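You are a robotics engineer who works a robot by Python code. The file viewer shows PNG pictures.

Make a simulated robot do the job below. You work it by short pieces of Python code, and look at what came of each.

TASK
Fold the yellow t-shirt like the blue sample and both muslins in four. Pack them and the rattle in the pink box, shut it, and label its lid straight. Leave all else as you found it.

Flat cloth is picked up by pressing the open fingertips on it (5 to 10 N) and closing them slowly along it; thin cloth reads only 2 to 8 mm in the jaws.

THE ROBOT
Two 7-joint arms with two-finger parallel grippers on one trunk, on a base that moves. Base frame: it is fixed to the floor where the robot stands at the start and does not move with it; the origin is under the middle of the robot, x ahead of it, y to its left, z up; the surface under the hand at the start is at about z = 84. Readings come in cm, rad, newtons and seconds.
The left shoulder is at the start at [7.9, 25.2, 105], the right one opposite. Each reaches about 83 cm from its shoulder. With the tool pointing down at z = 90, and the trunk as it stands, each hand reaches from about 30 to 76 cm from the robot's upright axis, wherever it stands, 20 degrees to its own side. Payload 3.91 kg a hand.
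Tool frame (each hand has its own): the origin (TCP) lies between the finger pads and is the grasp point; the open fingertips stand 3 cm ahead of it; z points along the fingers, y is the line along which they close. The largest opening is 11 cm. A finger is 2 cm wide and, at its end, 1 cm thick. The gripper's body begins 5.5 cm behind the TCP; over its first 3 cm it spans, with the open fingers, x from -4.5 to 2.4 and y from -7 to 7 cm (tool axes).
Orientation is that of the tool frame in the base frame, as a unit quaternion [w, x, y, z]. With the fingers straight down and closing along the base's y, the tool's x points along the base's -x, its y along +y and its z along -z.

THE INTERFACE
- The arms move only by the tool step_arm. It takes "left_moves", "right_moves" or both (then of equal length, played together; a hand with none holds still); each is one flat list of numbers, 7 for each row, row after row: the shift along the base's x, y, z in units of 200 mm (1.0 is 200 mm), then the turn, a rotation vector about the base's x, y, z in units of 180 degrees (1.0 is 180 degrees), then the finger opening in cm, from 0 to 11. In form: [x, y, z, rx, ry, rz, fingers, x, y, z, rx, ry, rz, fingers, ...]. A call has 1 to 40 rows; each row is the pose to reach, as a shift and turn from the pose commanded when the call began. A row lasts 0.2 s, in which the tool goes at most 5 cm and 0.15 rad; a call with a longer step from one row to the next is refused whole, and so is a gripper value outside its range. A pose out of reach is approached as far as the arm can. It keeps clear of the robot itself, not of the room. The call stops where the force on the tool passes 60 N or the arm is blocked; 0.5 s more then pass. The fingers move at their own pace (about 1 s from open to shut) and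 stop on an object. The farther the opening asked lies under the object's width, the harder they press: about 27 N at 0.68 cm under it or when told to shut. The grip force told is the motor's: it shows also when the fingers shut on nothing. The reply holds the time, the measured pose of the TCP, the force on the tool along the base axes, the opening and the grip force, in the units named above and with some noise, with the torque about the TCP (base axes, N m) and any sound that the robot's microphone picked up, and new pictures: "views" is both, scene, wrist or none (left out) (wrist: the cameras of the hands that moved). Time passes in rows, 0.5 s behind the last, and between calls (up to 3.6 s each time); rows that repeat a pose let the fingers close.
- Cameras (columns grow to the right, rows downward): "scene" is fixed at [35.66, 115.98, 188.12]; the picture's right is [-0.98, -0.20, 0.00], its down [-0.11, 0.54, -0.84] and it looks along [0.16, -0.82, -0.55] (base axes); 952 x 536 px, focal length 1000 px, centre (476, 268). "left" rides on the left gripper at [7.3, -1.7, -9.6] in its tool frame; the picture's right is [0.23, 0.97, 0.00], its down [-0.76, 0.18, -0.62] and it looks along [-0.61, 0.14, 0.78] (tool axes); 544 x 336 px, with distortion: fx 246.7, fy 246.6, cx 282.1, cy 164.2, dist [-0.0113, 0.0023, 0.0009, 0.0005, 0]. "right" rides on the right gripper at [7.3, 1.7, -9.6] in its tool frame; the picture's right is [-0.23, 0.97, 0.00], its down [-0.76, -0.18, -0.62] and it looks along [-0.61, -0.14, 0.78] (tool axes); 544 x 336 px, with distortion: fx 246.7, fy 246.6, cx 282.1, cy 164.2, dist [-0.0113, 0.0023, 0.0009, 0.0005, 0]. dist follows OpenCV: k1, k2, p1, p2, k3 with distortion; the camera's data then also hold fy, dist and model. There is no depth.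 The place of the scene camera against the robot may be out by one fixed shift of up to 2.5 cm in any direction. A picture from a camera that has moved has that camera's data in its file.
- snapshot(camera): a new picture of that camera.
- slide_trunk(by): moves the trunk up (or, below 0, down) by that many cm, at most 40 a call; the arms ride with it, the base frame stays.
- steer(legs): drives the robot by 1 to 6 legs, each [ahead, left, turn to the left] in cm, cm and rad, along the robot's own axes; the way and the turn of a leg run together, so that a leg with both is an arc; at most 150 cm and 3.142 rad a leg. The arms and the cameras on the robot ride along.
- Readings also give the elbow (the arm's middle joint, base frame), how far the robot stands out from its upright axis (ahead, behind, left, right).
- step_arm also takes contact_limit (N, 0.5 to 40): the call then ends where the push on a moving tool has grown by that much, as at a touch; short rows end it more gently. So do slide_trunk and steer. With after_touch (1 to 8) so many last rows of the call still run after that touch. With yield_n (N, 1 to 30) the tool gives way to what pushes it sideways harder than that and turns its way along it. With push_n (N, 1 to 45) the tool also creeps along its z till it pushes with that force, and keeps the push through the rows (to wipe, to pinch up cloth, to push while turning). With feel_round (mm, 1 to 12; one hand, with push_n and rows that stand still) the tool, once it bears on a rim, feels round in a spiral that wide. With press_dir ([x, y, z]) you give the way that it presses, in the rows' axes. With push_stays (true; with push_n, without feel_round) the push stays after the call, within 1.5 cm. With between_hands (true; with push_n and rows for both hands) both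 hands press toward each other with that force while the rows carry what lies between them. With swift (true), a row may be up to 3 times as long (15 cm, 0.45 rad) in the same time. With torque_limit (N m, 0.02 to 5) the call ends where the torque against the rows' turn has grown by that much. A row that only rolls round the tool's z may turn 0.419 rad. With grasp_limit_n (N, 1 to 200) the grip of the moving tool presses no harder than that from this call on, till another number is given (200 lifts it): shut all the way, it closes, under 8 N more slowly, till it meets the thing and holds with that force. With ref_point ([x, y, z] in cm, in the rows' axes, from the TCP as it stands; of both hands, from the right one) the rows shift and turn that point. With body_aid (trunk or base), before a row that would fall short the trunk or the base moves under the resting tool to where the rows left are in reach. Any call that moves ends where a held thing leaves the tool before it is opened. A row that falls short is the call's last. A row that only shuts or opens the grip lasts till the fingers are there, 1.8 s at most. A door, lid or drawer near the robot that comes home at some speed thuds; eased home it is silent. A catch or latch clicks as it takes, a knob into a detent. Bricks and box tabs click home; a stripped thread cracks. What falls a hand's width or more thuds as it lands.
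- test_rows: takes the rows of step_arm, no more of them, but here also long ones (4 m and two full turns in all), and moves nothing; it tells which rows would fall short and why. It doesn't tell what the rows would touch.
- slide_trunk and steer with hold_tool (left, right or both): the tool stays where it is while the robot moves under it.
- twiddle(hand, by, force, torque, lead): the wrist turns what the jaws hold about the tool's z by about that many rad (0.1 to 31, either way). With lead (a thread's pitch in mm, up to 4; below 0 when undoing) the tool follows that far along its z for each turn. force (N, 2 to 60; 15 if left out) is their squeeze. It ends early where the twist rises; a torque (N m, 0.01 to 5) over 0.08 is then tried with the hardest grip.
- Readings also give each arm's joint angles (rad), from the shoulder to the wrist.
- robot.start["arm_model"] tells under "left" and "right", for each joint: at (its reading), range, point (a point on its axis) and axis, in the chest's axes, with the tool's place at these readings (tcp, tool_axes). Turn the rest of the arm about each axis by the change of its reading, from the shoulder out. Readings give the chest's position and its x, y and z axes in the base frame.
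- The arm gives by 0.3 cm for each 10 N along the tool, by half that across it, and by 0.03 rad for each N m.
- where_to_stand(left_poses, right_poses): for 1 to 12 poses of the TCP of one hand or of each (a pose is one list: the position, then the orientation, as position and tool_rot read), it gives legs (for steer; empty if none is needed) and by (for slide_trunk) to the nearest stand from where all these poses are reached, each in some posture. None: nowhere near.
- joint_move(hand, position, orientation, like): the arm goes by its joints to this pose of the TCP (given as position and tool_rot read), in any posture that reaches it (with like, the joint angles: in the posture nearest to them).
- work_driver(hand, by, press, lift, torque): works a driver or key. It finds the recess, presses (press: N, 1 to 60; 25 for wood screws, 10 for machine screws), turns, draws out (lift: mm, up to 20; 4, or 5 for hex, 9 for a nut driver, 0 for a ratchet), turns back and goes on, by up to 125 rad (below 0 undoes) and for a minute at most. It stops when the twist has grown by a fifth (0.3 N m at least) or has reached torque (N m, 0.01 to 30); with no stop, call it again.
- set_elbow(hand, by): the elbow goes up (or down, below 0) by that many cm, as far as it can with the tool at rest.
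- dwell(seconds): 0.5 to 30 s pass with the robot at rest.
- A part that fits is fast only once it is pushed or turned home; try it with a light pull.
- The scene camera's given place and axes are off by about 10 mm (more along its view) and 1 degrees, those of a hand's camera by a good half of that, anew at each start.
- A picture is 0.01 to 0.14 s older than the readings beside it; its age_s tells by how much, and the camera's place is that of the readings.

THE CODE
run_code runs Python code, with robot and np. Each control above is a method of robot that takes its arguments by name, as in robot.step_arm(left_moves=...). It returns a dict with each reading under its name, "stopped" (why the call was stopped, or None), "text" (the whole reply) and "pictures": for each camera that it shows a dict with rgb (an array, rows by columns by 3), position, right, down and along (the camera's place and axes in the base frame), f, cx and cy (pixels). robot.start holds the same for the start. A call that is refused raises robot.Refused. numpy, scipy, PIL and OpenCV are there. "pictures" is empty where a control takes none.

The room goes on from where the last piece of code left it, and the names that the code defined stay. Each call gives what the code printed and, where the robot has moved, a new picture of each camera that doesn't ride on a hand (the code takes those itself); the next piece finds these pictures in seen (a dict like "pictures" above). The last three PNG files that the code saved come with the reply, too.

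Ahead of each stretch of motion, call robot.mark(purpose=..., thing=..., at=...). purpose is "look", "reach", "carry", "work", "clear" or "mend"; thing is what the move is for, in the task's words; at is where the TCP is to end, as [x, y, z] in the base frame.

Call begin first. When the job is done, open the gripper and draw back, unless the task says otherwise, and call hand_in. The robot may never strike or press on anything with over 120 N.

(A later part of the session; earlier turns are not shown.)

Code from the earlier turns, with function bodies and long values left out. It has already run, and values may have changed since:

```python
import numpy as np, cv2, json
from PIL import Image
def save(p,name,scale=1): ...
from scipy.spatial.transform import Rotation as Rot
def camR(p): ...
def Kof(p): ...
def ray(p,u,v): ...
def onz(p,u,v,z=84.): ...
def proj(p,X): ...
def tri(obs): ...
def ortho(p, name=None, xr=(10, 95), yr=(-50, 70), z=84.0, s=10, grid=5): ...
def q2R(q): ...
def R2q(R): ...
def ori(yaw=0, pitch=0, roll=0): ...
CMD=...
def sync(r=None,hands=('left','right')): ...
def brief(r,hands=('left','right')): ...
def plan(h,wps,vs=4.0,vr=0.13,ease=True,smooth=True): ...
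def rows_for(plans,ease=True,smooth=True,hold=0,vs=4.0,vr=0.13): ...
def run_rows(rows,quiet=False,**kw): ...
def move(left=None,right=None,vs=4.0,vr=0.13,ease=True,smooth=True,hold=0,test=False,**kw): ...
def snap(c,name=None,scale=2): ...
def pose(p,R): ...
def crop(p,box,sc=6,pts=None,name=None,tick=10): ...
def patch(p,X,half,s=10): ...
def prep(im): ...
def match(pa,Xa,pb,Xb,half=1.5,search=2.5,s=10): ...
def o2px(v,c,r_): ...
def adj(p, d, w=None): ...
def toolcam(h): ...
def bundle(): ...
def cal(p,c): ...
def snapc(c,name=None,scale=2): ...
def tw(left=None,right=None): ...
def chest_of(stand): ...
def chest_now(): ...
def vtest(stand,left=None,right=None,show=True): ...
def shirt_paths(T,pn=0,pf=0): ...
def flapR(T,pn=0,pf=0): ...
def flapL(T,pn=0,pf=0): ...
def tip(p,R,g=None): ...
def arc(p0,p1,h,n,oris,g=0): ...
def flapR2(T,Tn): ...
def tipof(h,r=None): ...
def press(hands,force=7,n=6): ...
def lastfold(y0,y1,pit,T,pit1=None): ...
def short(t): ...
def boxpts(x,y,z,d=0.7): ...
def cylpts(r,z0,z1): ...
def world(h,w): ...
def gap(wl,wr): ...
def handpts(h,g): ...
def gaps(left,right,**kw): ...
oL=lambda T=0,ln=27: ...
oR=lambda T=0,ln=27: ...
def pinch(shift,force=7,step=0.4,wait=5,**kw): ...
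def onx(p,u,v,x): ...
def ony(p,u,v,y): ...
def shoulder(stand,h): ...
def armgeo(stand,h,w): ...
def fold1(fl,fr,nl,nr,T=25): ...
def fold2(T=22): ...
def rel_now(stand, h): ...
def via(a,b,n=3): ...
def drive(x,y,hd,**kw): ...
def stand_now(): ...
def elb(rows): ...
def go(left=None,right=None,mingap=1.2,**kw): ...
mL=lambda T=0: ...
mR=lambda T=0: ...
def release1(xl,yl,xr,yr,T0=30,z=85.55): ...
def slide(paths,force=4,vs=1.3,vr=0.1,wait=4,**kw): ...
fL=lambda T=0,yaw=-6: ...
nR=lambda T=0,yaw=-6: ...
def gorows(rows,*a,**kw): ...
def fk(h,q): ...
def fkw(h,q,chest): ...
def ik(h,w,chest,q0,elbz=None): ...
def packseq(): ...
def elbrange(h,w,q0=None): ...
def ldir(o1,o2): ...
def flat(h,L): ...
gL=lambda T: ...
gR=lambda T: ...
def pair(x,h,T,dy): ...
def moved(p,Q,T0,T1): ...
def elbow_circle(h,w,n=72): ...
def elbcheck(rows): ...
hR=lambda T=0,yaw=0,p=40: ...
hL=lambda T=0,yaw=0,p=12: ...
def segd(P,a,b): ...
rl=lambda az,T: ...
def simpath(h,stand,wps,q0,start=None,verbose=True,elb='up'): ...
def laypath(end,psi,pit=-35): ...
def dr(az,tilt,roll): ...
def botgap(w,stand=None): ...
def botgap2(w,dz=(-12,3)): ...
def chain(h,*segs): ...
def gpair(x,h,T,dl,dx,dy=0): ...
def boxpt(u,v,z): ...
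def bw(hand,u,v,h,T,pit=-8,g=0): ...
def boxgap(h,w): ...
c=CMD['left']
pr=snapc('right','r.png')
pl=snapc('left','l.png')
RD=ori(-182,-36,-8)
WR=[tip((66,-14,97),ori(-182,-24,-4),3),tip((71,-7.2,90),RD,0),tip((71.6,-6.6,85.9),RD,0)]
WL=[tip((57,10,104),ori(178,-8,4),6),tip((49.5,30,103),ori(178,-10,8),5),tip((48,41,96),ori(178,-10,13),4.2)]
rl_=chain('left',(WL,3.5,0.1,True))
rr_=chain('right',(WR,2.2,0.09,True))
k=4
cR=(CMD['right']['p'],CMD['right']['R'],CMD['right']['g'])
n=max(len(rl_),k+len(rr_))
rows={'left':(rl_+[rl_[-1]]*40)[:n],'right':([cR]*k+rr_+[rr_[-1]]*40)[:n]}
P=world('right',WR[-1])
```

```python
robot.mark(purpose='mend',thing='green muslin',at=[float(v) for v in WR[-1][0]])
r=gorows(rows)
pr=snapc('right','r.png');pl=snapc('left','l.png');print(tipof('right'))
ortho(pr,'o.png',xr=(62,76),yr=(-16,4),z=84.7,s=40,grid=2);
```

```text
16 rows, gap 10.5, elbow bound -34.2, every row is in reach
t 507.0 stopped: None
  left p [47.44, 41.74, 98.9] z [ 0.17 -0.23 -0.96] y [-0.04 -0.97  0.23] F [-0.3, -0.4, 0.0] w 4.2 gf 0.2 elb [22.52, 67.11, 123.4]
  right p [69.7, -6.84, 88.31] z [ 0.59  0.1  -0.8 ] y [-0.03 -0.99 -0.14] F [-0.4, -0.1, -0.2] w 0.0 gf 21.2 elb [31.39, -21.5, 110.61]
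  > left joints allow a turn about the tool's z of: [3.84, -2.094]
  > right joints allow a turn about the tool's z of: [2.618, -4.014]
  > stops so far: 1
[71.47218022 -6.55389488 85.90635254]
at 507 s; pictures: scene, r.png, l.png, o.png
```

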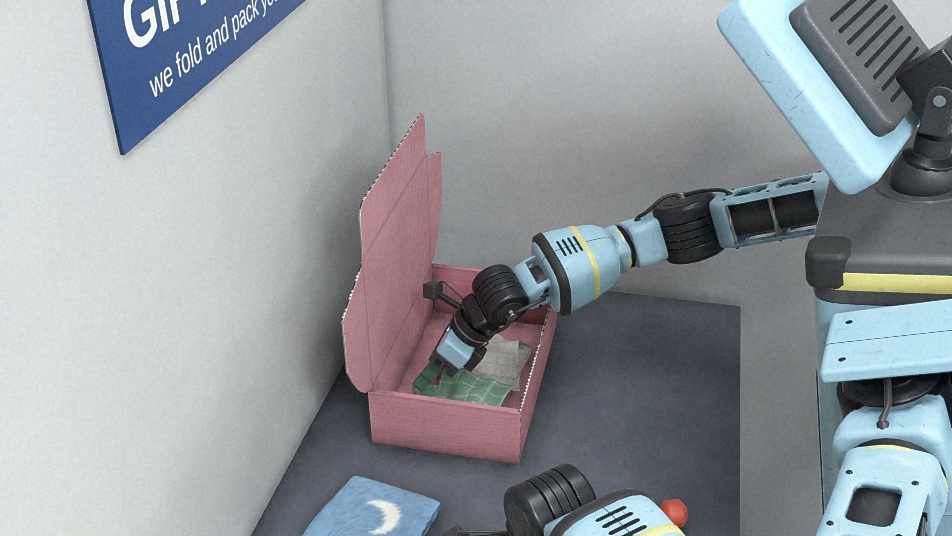

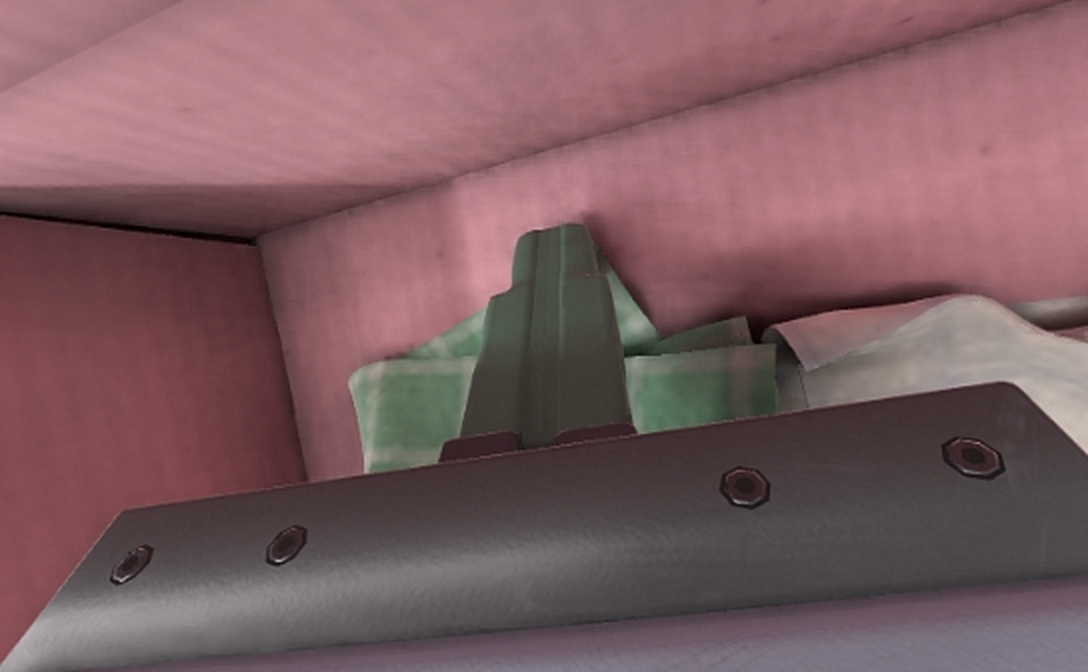

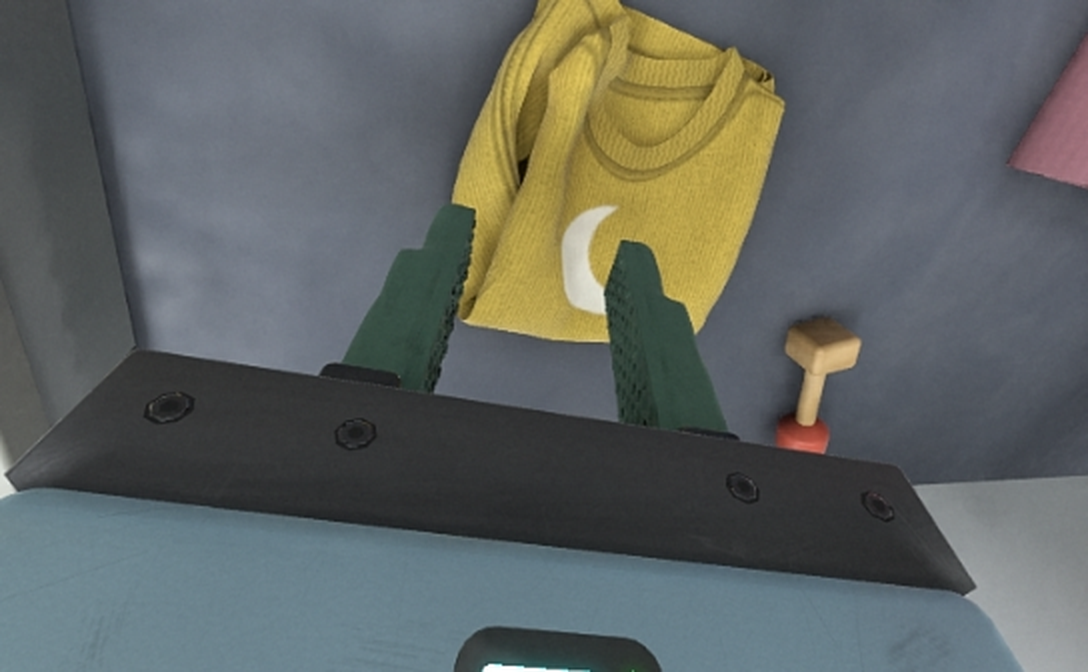

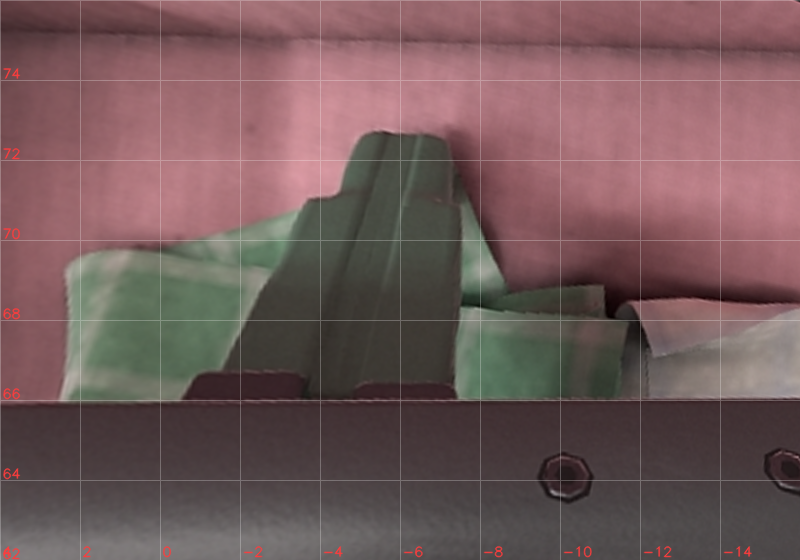

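```python
SH_L2=pl
r=slide({'right':[tip((71.1,-8.4,85.9),RD,0),tip((70.1,-10.2,85.9),RD,0)]},force=2.5,vs=0.6,wait=4)
pr=snapc('right','r.png')
ortho(pr,'o.png',xr=(62,76),yr=(-16,4),z=84.7,s=40,grid=2);
```

```text
12 rows, gap 42.2, elbow bound -28.3, every row is in reach
t 509.7 stopped: None
  right p [68.29, -10.39, 87.73] z [ 0.59  0.1  -0.8 ] y [-0.03 -0.99 -0.14] F [0.5, 0.9, 3.5] w 0.0 gf 20.9 elb [29.9, -25.09, 110.09]
  > right joints allow a turn about the tool's z of: [2.618, -4.189]
  > stops so far: 1
right tip [ 70.07 -10.1   85.33]
at 510 s; pictures: scene, r.png, o.png
```

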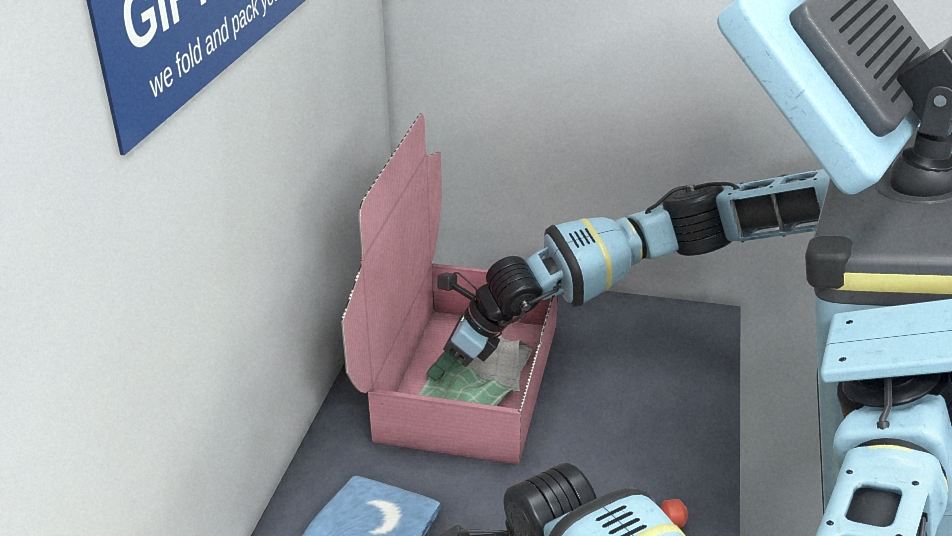

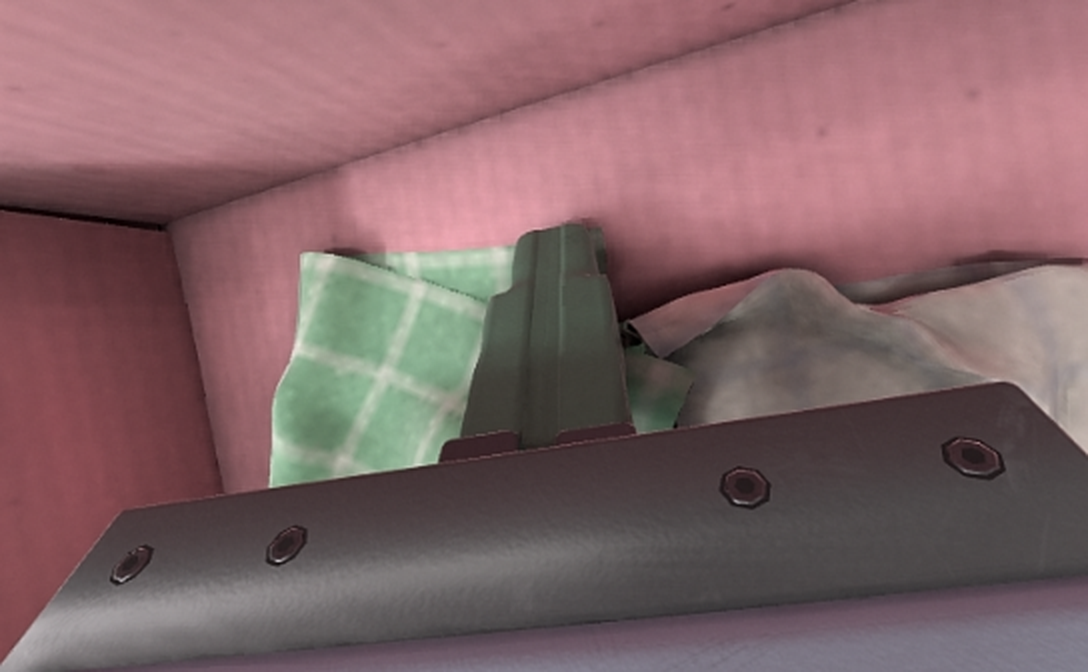

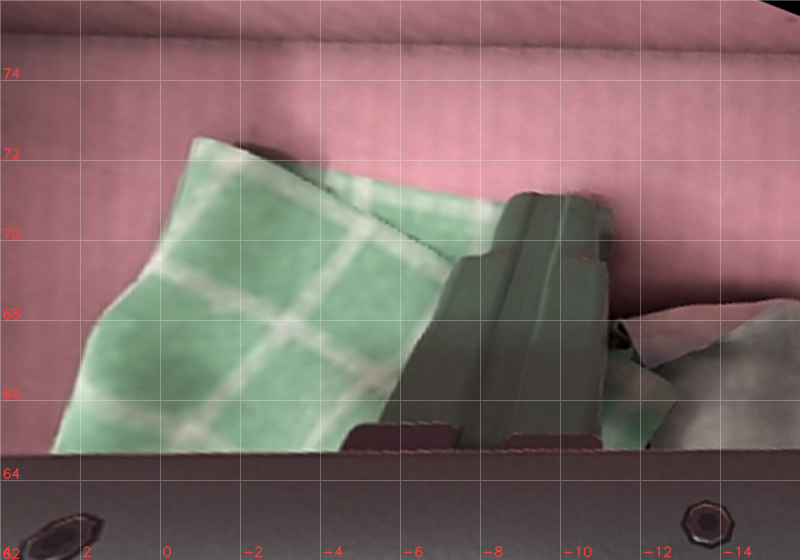

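```python
WR=[tip((70,-10,88),RD,0),tip((67,-7,95),ori(-182,-26,-8),2),tip((64,-4,101),ori(-182,-14,-10),5)]
robot.mark(purpose='clear',thing='green muslin',at=[float(v) for v in WR[-1][0]])
r=go(right=WR,vs=2.5)
pr=snapc('right','r.png');ps=snapc('scene');crop(ps,(360,230,580,470),4,name='s.png')
ortho(pr,'o.png',xr=(52,76),yr=(-24,6),z=85.4,s=30,grid=2);
```

```text
9 rows, gap 39.1, elbow bound -29.2, every row is in reach
t 512.0 stopped: None
  right p [63.22, -4.56, 103.77] z [ 0.24  0.15 -0.96] y [-0.04 -0.99 -0.17] F [-0.4, -0.3, -0.2] w 4.97 gf 0.0 elb [32.99, -24.4, 118.51]
  > right joints allow a turn about the tool's z of: [2.618, -3.665]
  > stops so far: 1
at 512 s; pictures: scene, r.png, s.png, o.png
```

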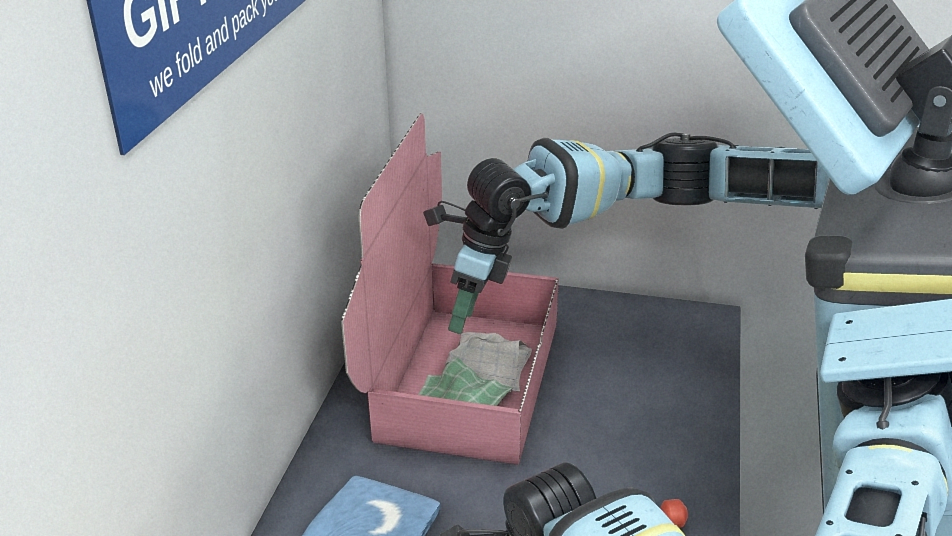

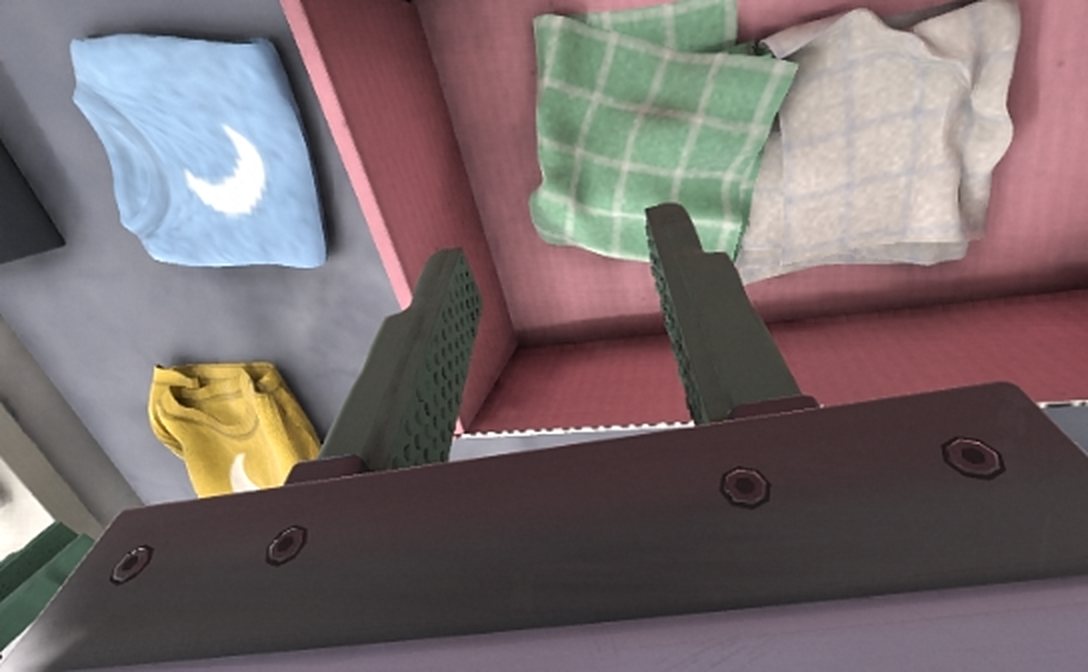

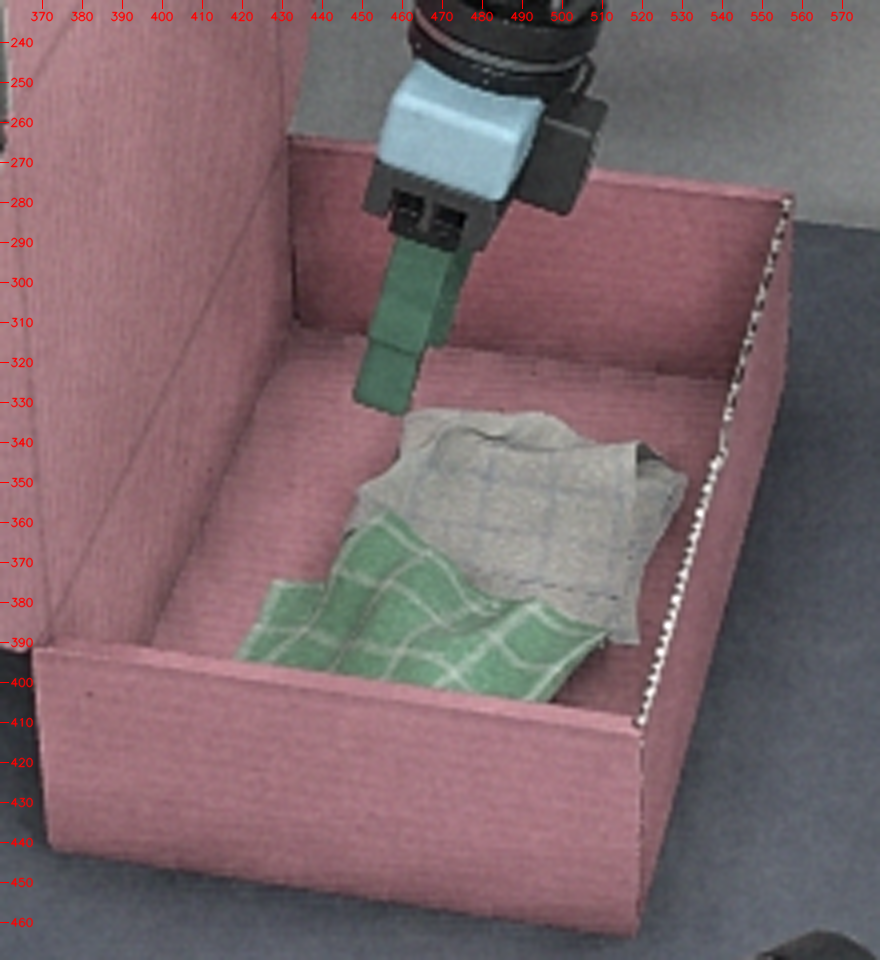

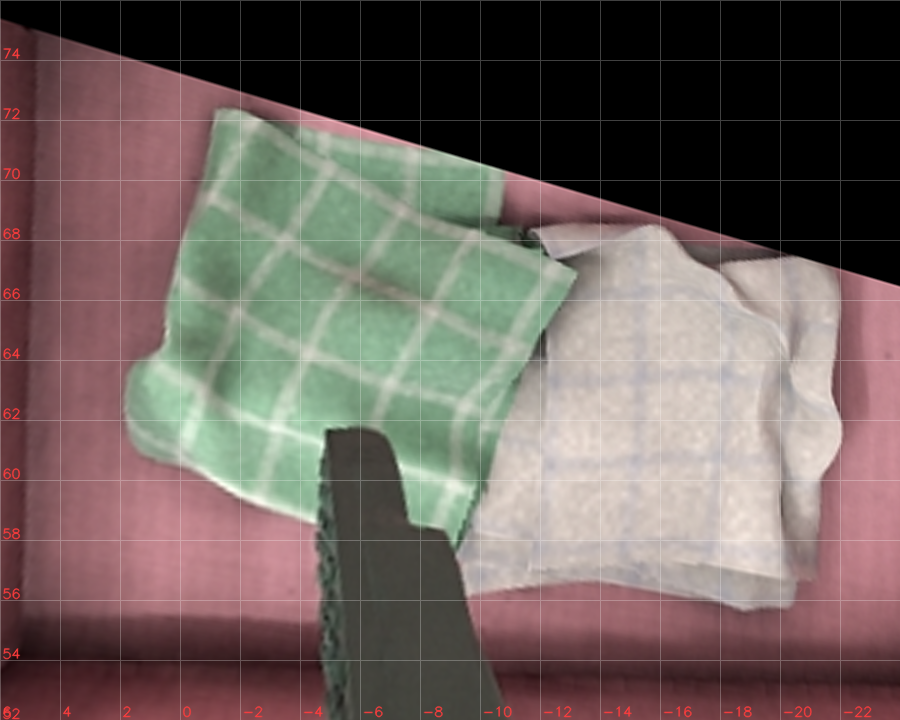

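```python
SAMP=pr
Image.fromarray(np.hstack([ortho(SH_L2,None,xr=(35,60),yr=(23,47),z=86,s=30,grid=2),ortho(SAMP,None,xr=(58,83),yr=(12,36),z=86,s=30,grid=2)])).save('o.png')
stE=(4.5,14,3,124.6)
def sw(hand,x,y,z,T,g=0,pit=-8,yaw=0): return tip((x,y,z),ori((180 if hand=='left' else -180)+yaw,pit,-T),g)
vtest(stE,right=[sw('right',48.5,28.6,92,8,4),sw('right',48.5,28.6,85,8,4),sw('right',48.5,30.2,85,12),sw('right',48.5,30.2,85.5,38),sw('right',48.5,30.2,100,26)])
vtest(stE,left=[sw('left',48,40.6,92,-10,5.6),sw('left',48,40.6,85,-10,5.6),sw('left',48,38.2,85,-14),sw('left',48,38.2,100,-26)])
print(gap(sw('left',48,38.2,85,-12),sw('right',48.5,30.4,85.3,38)),gap(sw('left',48,38.2,100,-26),sw('right',48.5,30.4,100,26)),gap(sw('left',48,41,96,-13,5.6),sw('right',48.5,30.4,85,10)))
```

```text
(4.5, 14, 3, 124.6) every row is in reach
(4.5, 14, 3, 124.6) every row is in reach
4.858862000929758 5.025140954828358 3.3101055775942387
at 512 s; pictures: scene, o.png
```

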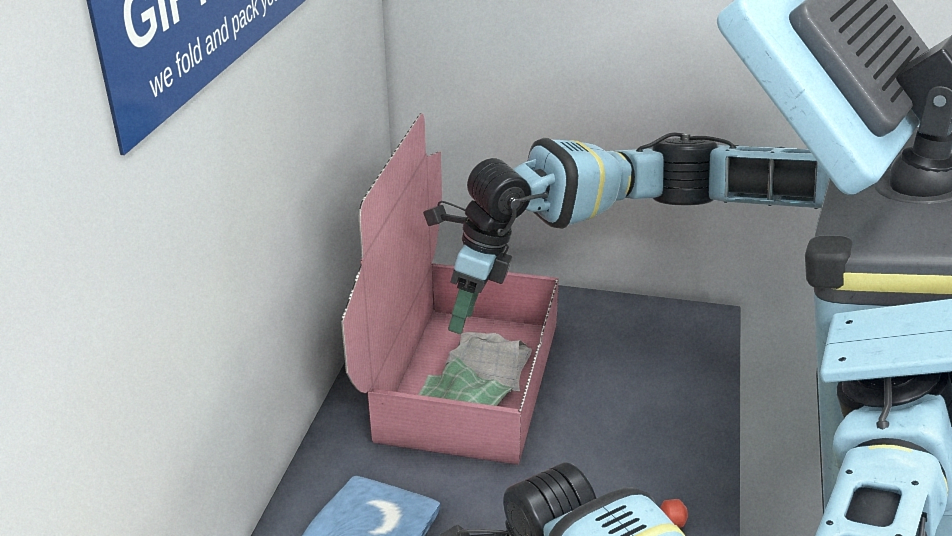

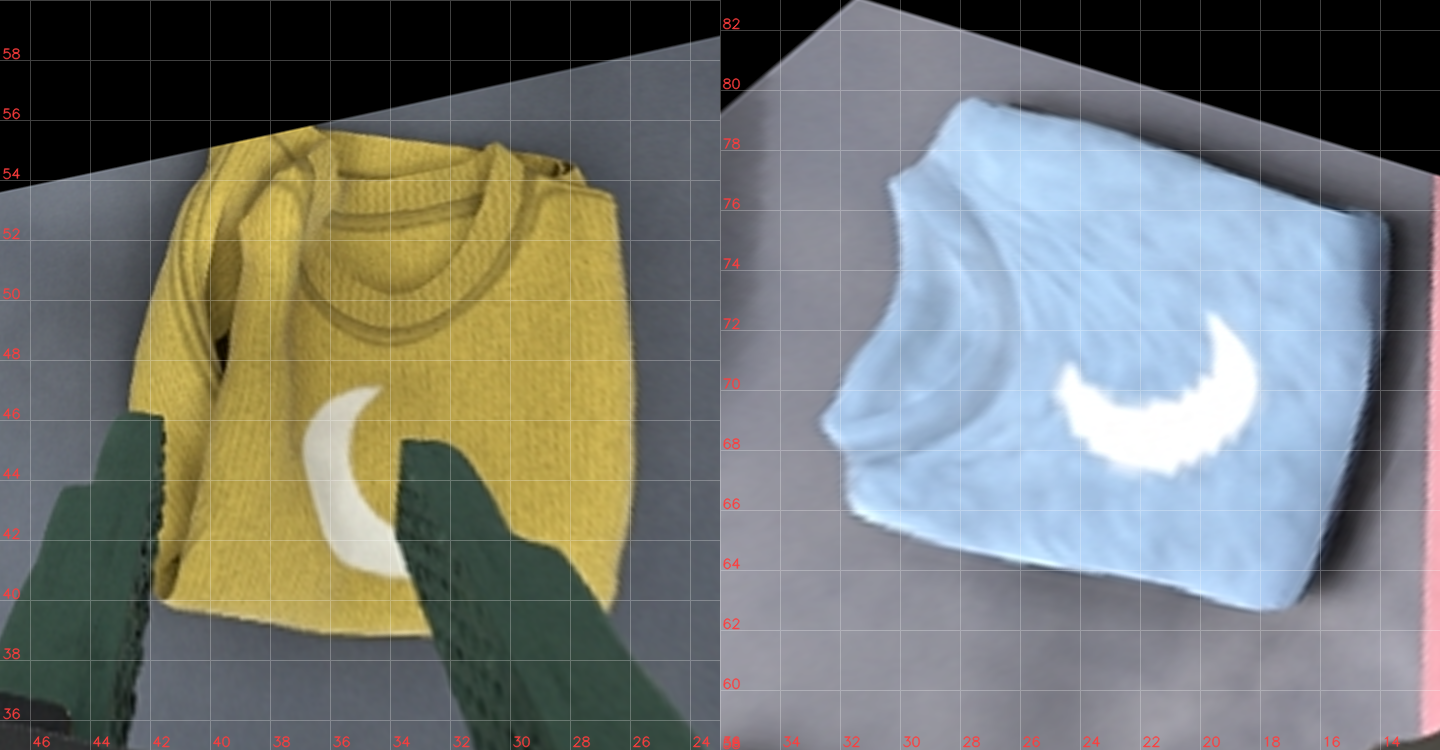

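```python
robot.mark(purpose='reach',thing='yellow t-shirt',at=[48,28,92])
r=drive(4.5,14,3,hold_tool='left');print(tipof('left'),tipof('right'))
WR=[tip((57,21,98.5),ori(-175,-12,-10),4.4),sw('right',48.6,28.2,91,9,4.4)]
WL=[sw('left',48,42.5,94,-14,5.6)]
r=go(left=WL,right=WR,vs=3)
pr=snapc('right','r.png');pl=snapc('left','l.png')
Image.fromarray(np.hstack([ortho(p,None,xr=(35,60),yr=(23,47),z=85.3,s=30,grid=2) for p in(pl,pr)])).save('o.png')
```

```text
t 514.9 stopped: None
  left p [47.21, 41.93, 98.97] z [ 0.17 -0.22 -0.96] y [-0.02 -0.98  0.22] F [-0.2, -0.2, 0.0] w 4.2 gf 0.0 elb [21.71, 67.51, 118.79]
  right p [64.21, 14.88, 103.71] z [ 0.19  0.21 -0.96] y [ 0.23 -0.96 -0.17] F [-0.3, -0.3, 0.0] w 4.97 gf 0.0 elb [40.61, -12.48, 118.41]
  > stops so far: 1
[4.26, 13.84, 0.07] [68.0, 28.0, 59.0, 37.0]
[47.71374431 41.26940879 96.08731706] [ 64.79068422  15.52202718 100.83761303]
9 rows, gap 6.9, elbow bound -14.7, every row is in reach
t 517.1 stopped: None
  left p [47.56, 43.24, 96.89] z [ 0.14 -0.24 -0.96] y [ 0.   -0.97  0.25] F [-0.1, -0.4, 0.1] w 5.5 gf 0.0 elb [21.41, 67.61, 118.08]
  right p [48.18, 27.83, 93.95] z [ 0.14  0.15 -0.98] y [-0.   -0.99 -0.15] F [-0.1, -0.5, 0.2] w 4.38 gf 0.0 elb [38.3, -5.1, 112.0]
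  > left joints allow a turn about the tool's z of: [3.665, -2.094]
  > right joints allow a turn about the tool's z of: [1.92, -4.538]
  > stops so far: 1
at 517 s; pictures: scene, r.png, l.png, o.png
```

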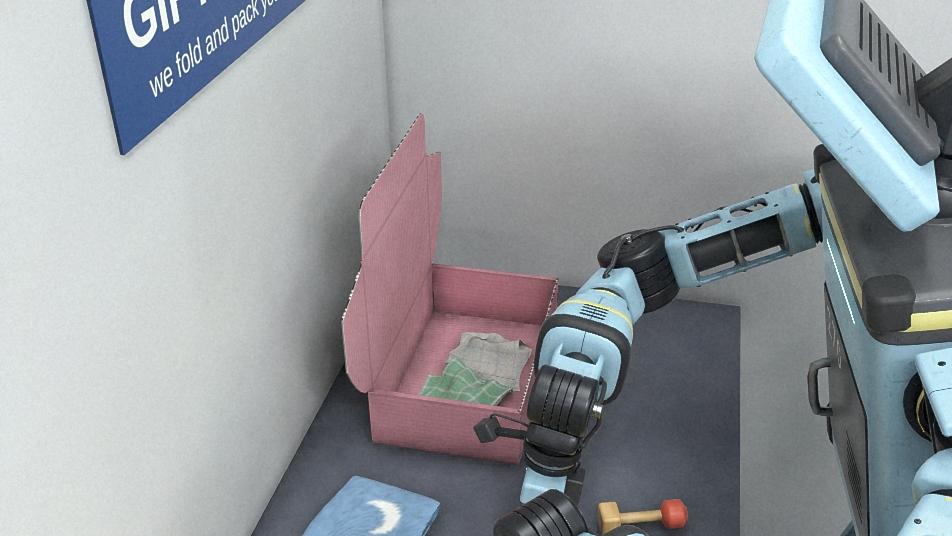

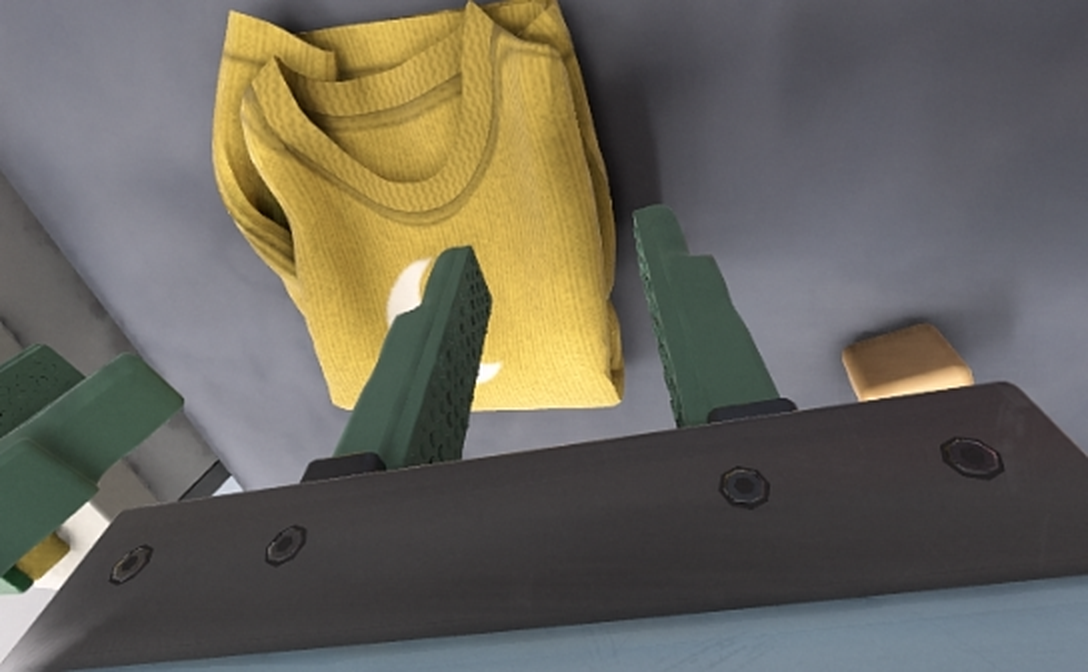

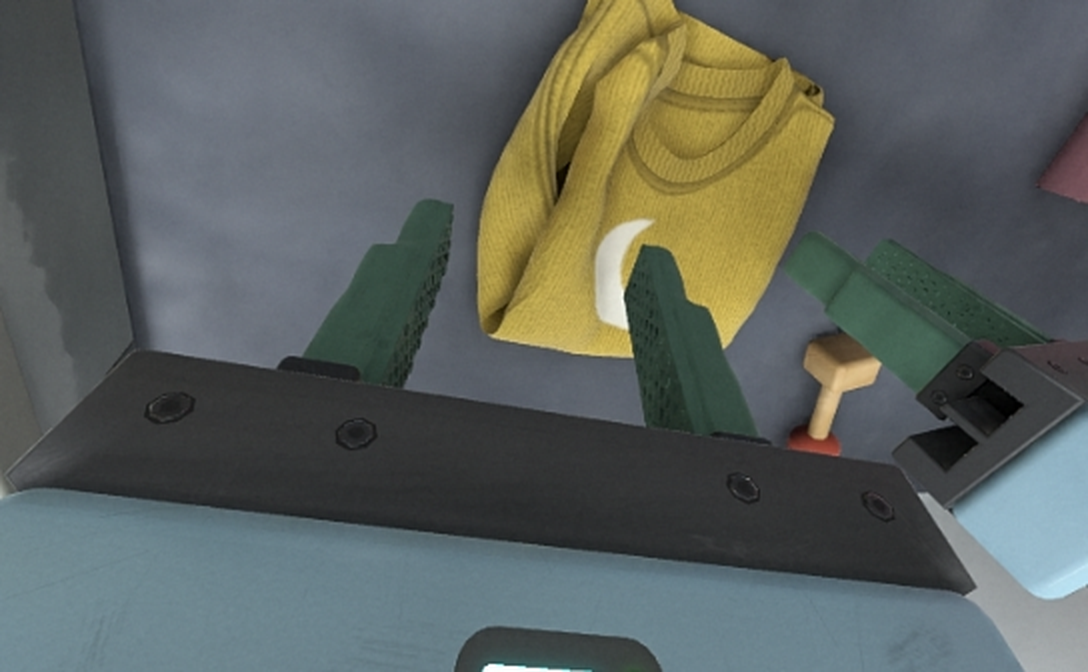

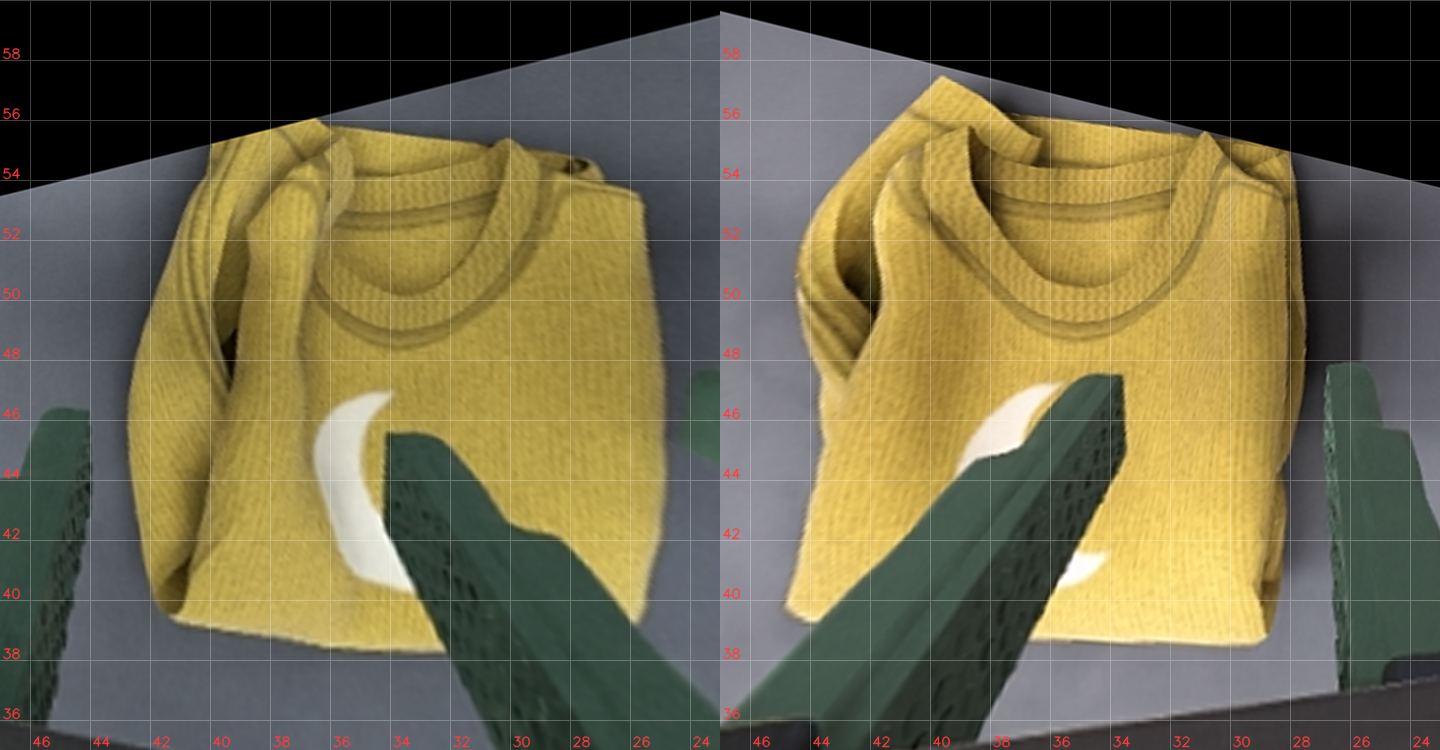

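```python
def scoop(h,x,yin,g0,T0,T1,force,z0=86.3,gend=1.0,n=12,pit=-8):
    sg=1 if h=='right' else -1   # inner finger on the +y side for the right hand
    def pose(g,T,z):
        R_=ori(-180 if h=='right' else 180,pit,-sg*T);yv=R_.apply([0,1,0]);yv=yv*np.sign(yv[1])*sg
        return (np.array([x,yin,z])-yv*max(g,gend)/2-3*R_.apply([0,0,1]),R_,g)
    r=go(**{h:[pose(g0,T0,z0)]},vs=1.5,quiet=True)
    L=[pose(g0,T0,z0)]*6
    for f in np.arange(1,n+1)/n: L.append(pose(g0*(1-f),T0+(T1-T0)*f**2,z0))
    L+=[L[-1]]*2
    r=gorows({h:L},push_n=force,press_dir=[0,0,-1]);sync(r,[h]);CMD[h]['g']=0;print(tipof(h));return r
r=scoop('right',48.7,31.1,4.4,11,26,6,z0=86.2)
pr=snapc('right','r.png');pl=snapc('left','l.png')
```

```text
5 rows, gap 6.0, elbow bound -5.8, every row is in reach
20 rows, gap 5.6, elbow bound -9.1, every row is in reach
t 522.9 stopped: None
  right p [48.36, 29.36, 87.58] z [ 0.14  0.44 -0.89] y [ 0.   -0.9  -0.44] F [-0.3, -0.9, 6.3] w 0.78 gf 16.0 elb [36.0, -8.1, 106.6]
  > right joints allow a turn about the tool's z of: [2.094, -4.538]
  > stops so far: 1
  !! off right [ 0.08  0.01 -1.07]
[48.78115386 30.66592603 84.91219442]
at 523 s; pictures: scene, r.png, l.png
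```

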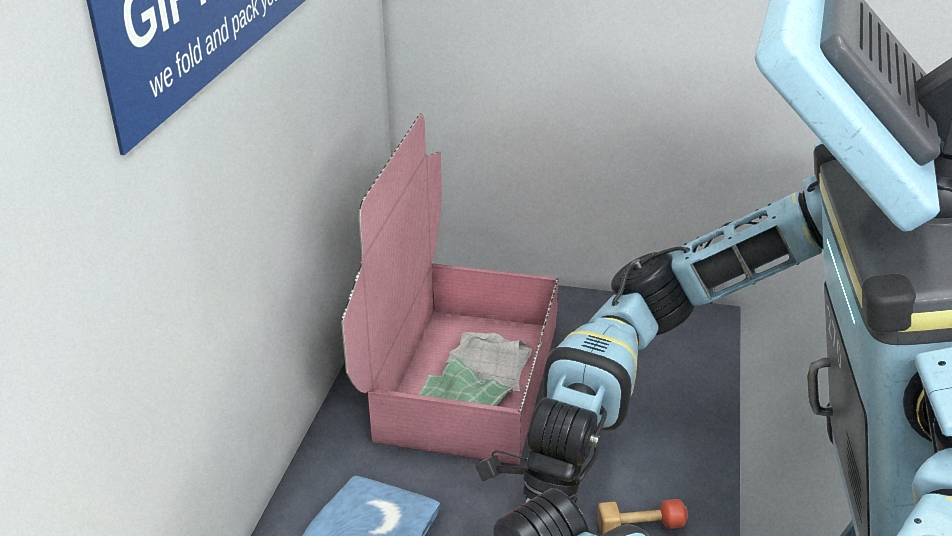

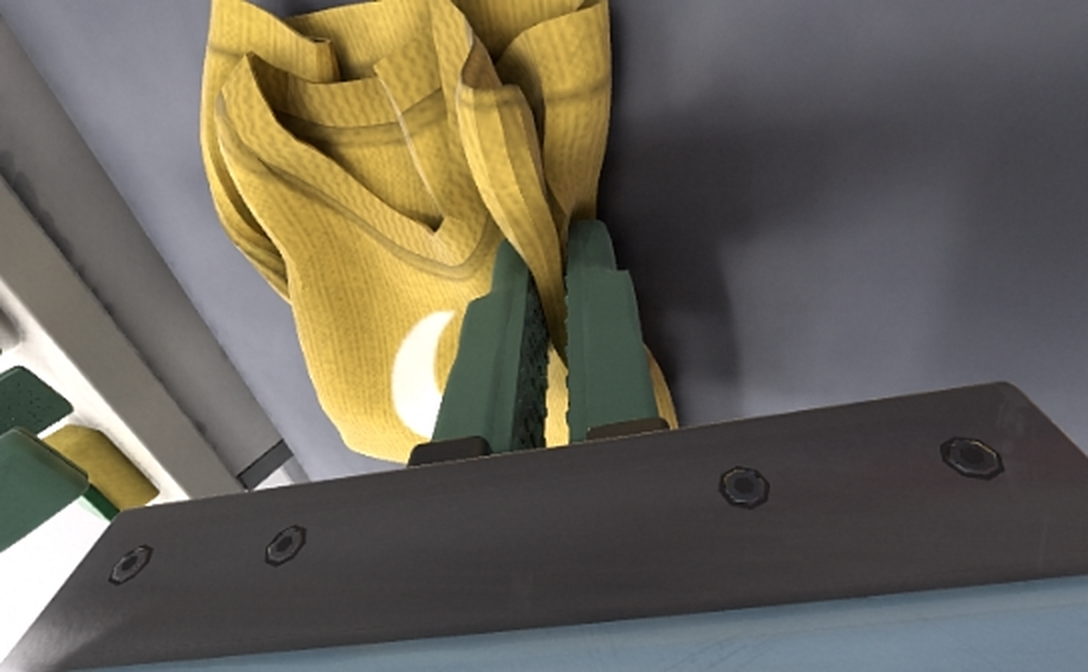

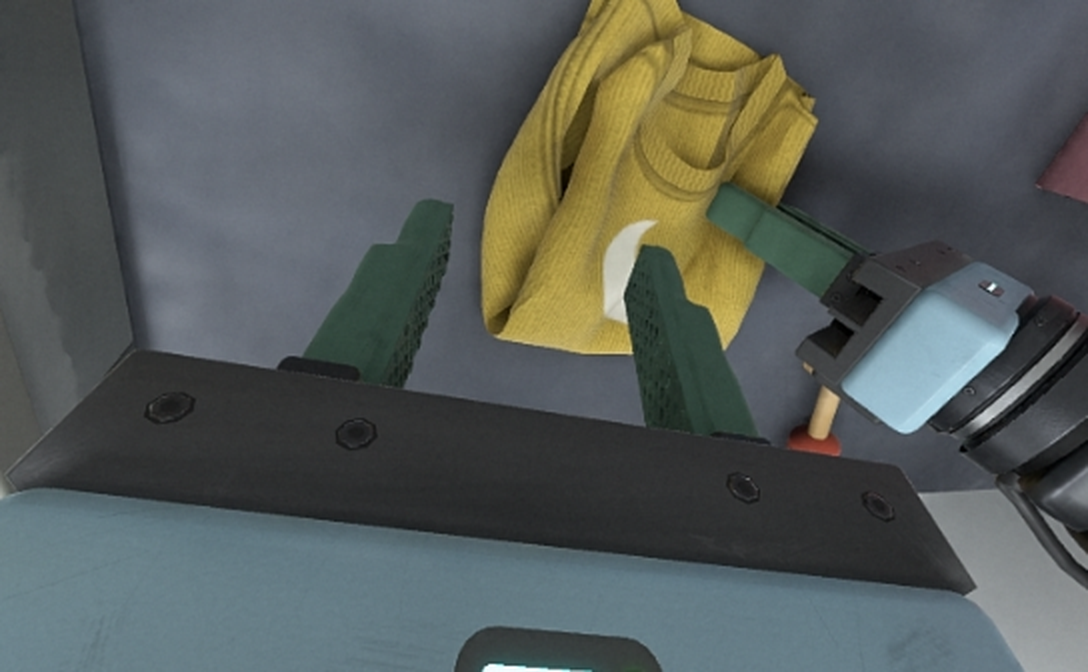

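```python
r=scoop('left',48.3,37.7,5.4,9,20,6,z0=86.3,n=14)
pr=snapc('right','r.png');pl=snapc('left','l.png')
```

```text
7 rows, gap 4.2, elbow bound -8.9, every row is in reach
22 rows, gap 3.2, elbow bound -8.9, every row is in reach
t 529.5 stopped: None
  left p [47.88, 39.16, 87.64] z [ 0.14 -0.34 -0.93] y [-0.01 -0.94  0.35] F [-0.5, -0.1, 6.8] w 0.82 gf 18.5 elb [22.6, 65.2, 113.1]
  > left joints allow a turn about the tool's z of: [3.665, -2.269]
  > stops so far: 1
  !! off left [-0.   -0.03 -1.28]
[48.30879341 38.13325241 84.85397674]
at 530 s; pictures: scene, r.png, l.png
```

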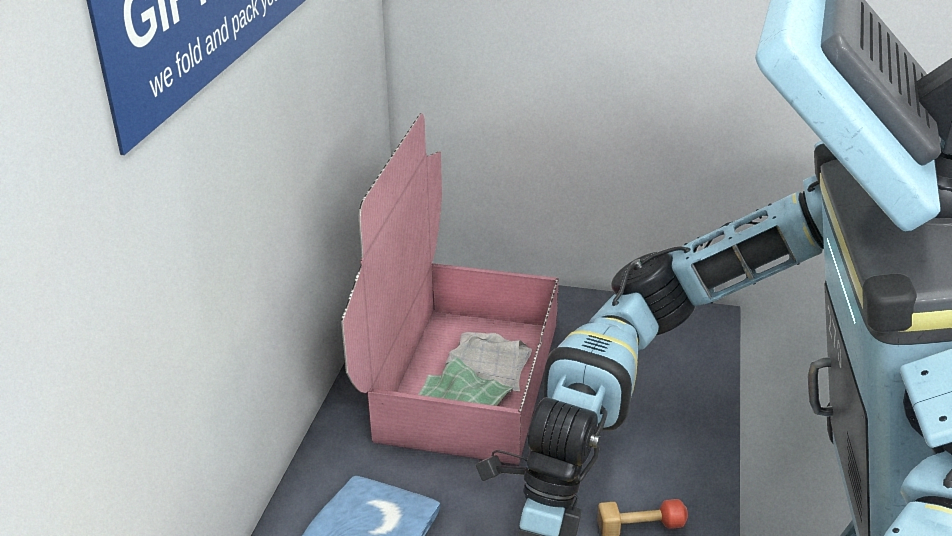

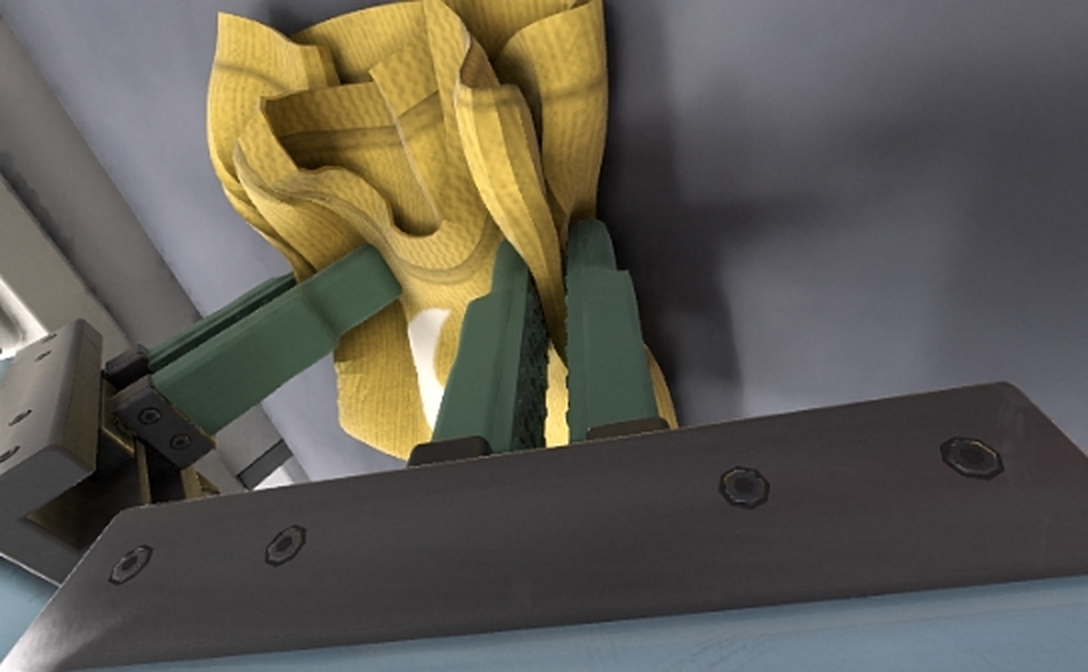

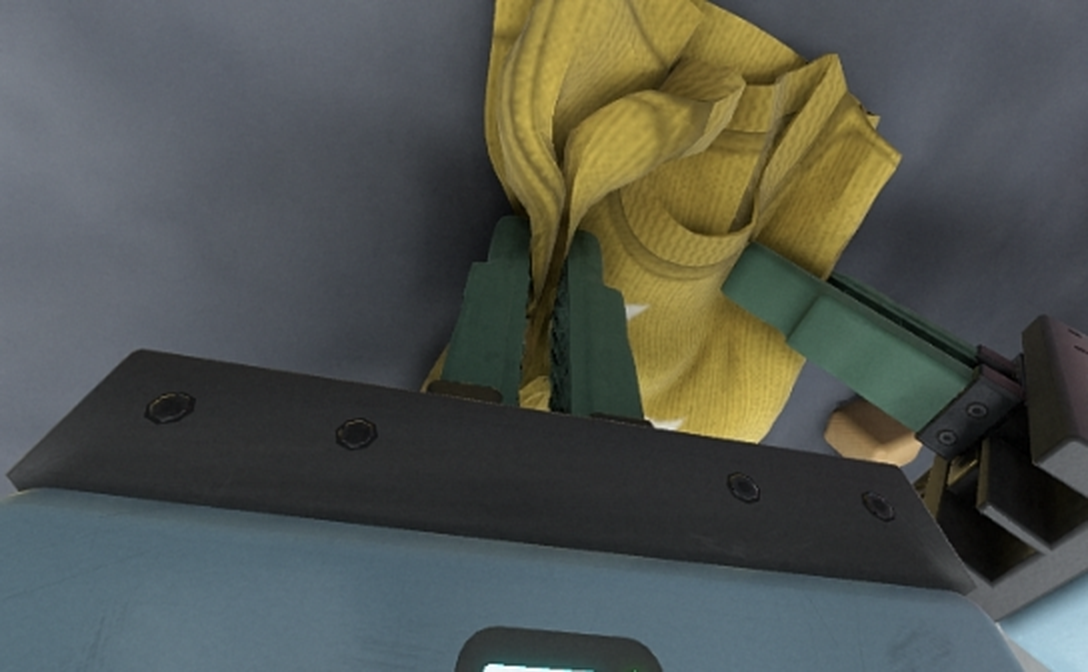

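```python
def shirtpair(c,yaw,TL=22,TR=24,half=3.65):
    Q=Rot.from_euler('z',yaw,degrees=True);c=np.array(c,float)
    return tip(c+Q.apply([-0.23,half,0]),Q*ori(180,-8,TL),0),tip(c+Q.apply([0.23,-half,0]),Q*ori(-180,-8,-TR),0)
W_=[shirtpair((48.55,34.4,91),0,21,25,3.73)]
robot.mark(purpose='carry',thing='yellow t-shirt',at=[63.9,-11.7,90])
r=go(left=[w[0] for w in W_],right=[w[1] for w in W_],vs=1.4)
pr=snapc('right','r.png');pl=snapc('left','l.png')
```

```text
6 rows, gap 3.7, elbow bound -9.1, every row is in reach
t 531.9 stopped: None
  left p [47.92, 39.25, 93.44] z [ 0.14 -0.35 -0.93] y [ 0.   -0.93  0.36] F [-0.2, -0.4, -0.5] w 0.8 gf 18.2 elb [22.3, 66.2, 115.2]
  right p [48.28, 29.46, 93.47] z [ 0.14  0.42 -0.9 ] y [ 0.   -0.91 -0.42] F [-0.3, -0.4, -0.2] w 0.75 gf 14.7 elb [37.51, -8.21, 109.08]
  > left joints allow a turn about the tool's z of: [3.84, -2.094]
  > right joints allow a turn about the tool's z of: [1.92, -4.538]
  > stops so far: 1
at 532 s; pictures: scene, r.png, l.png
```

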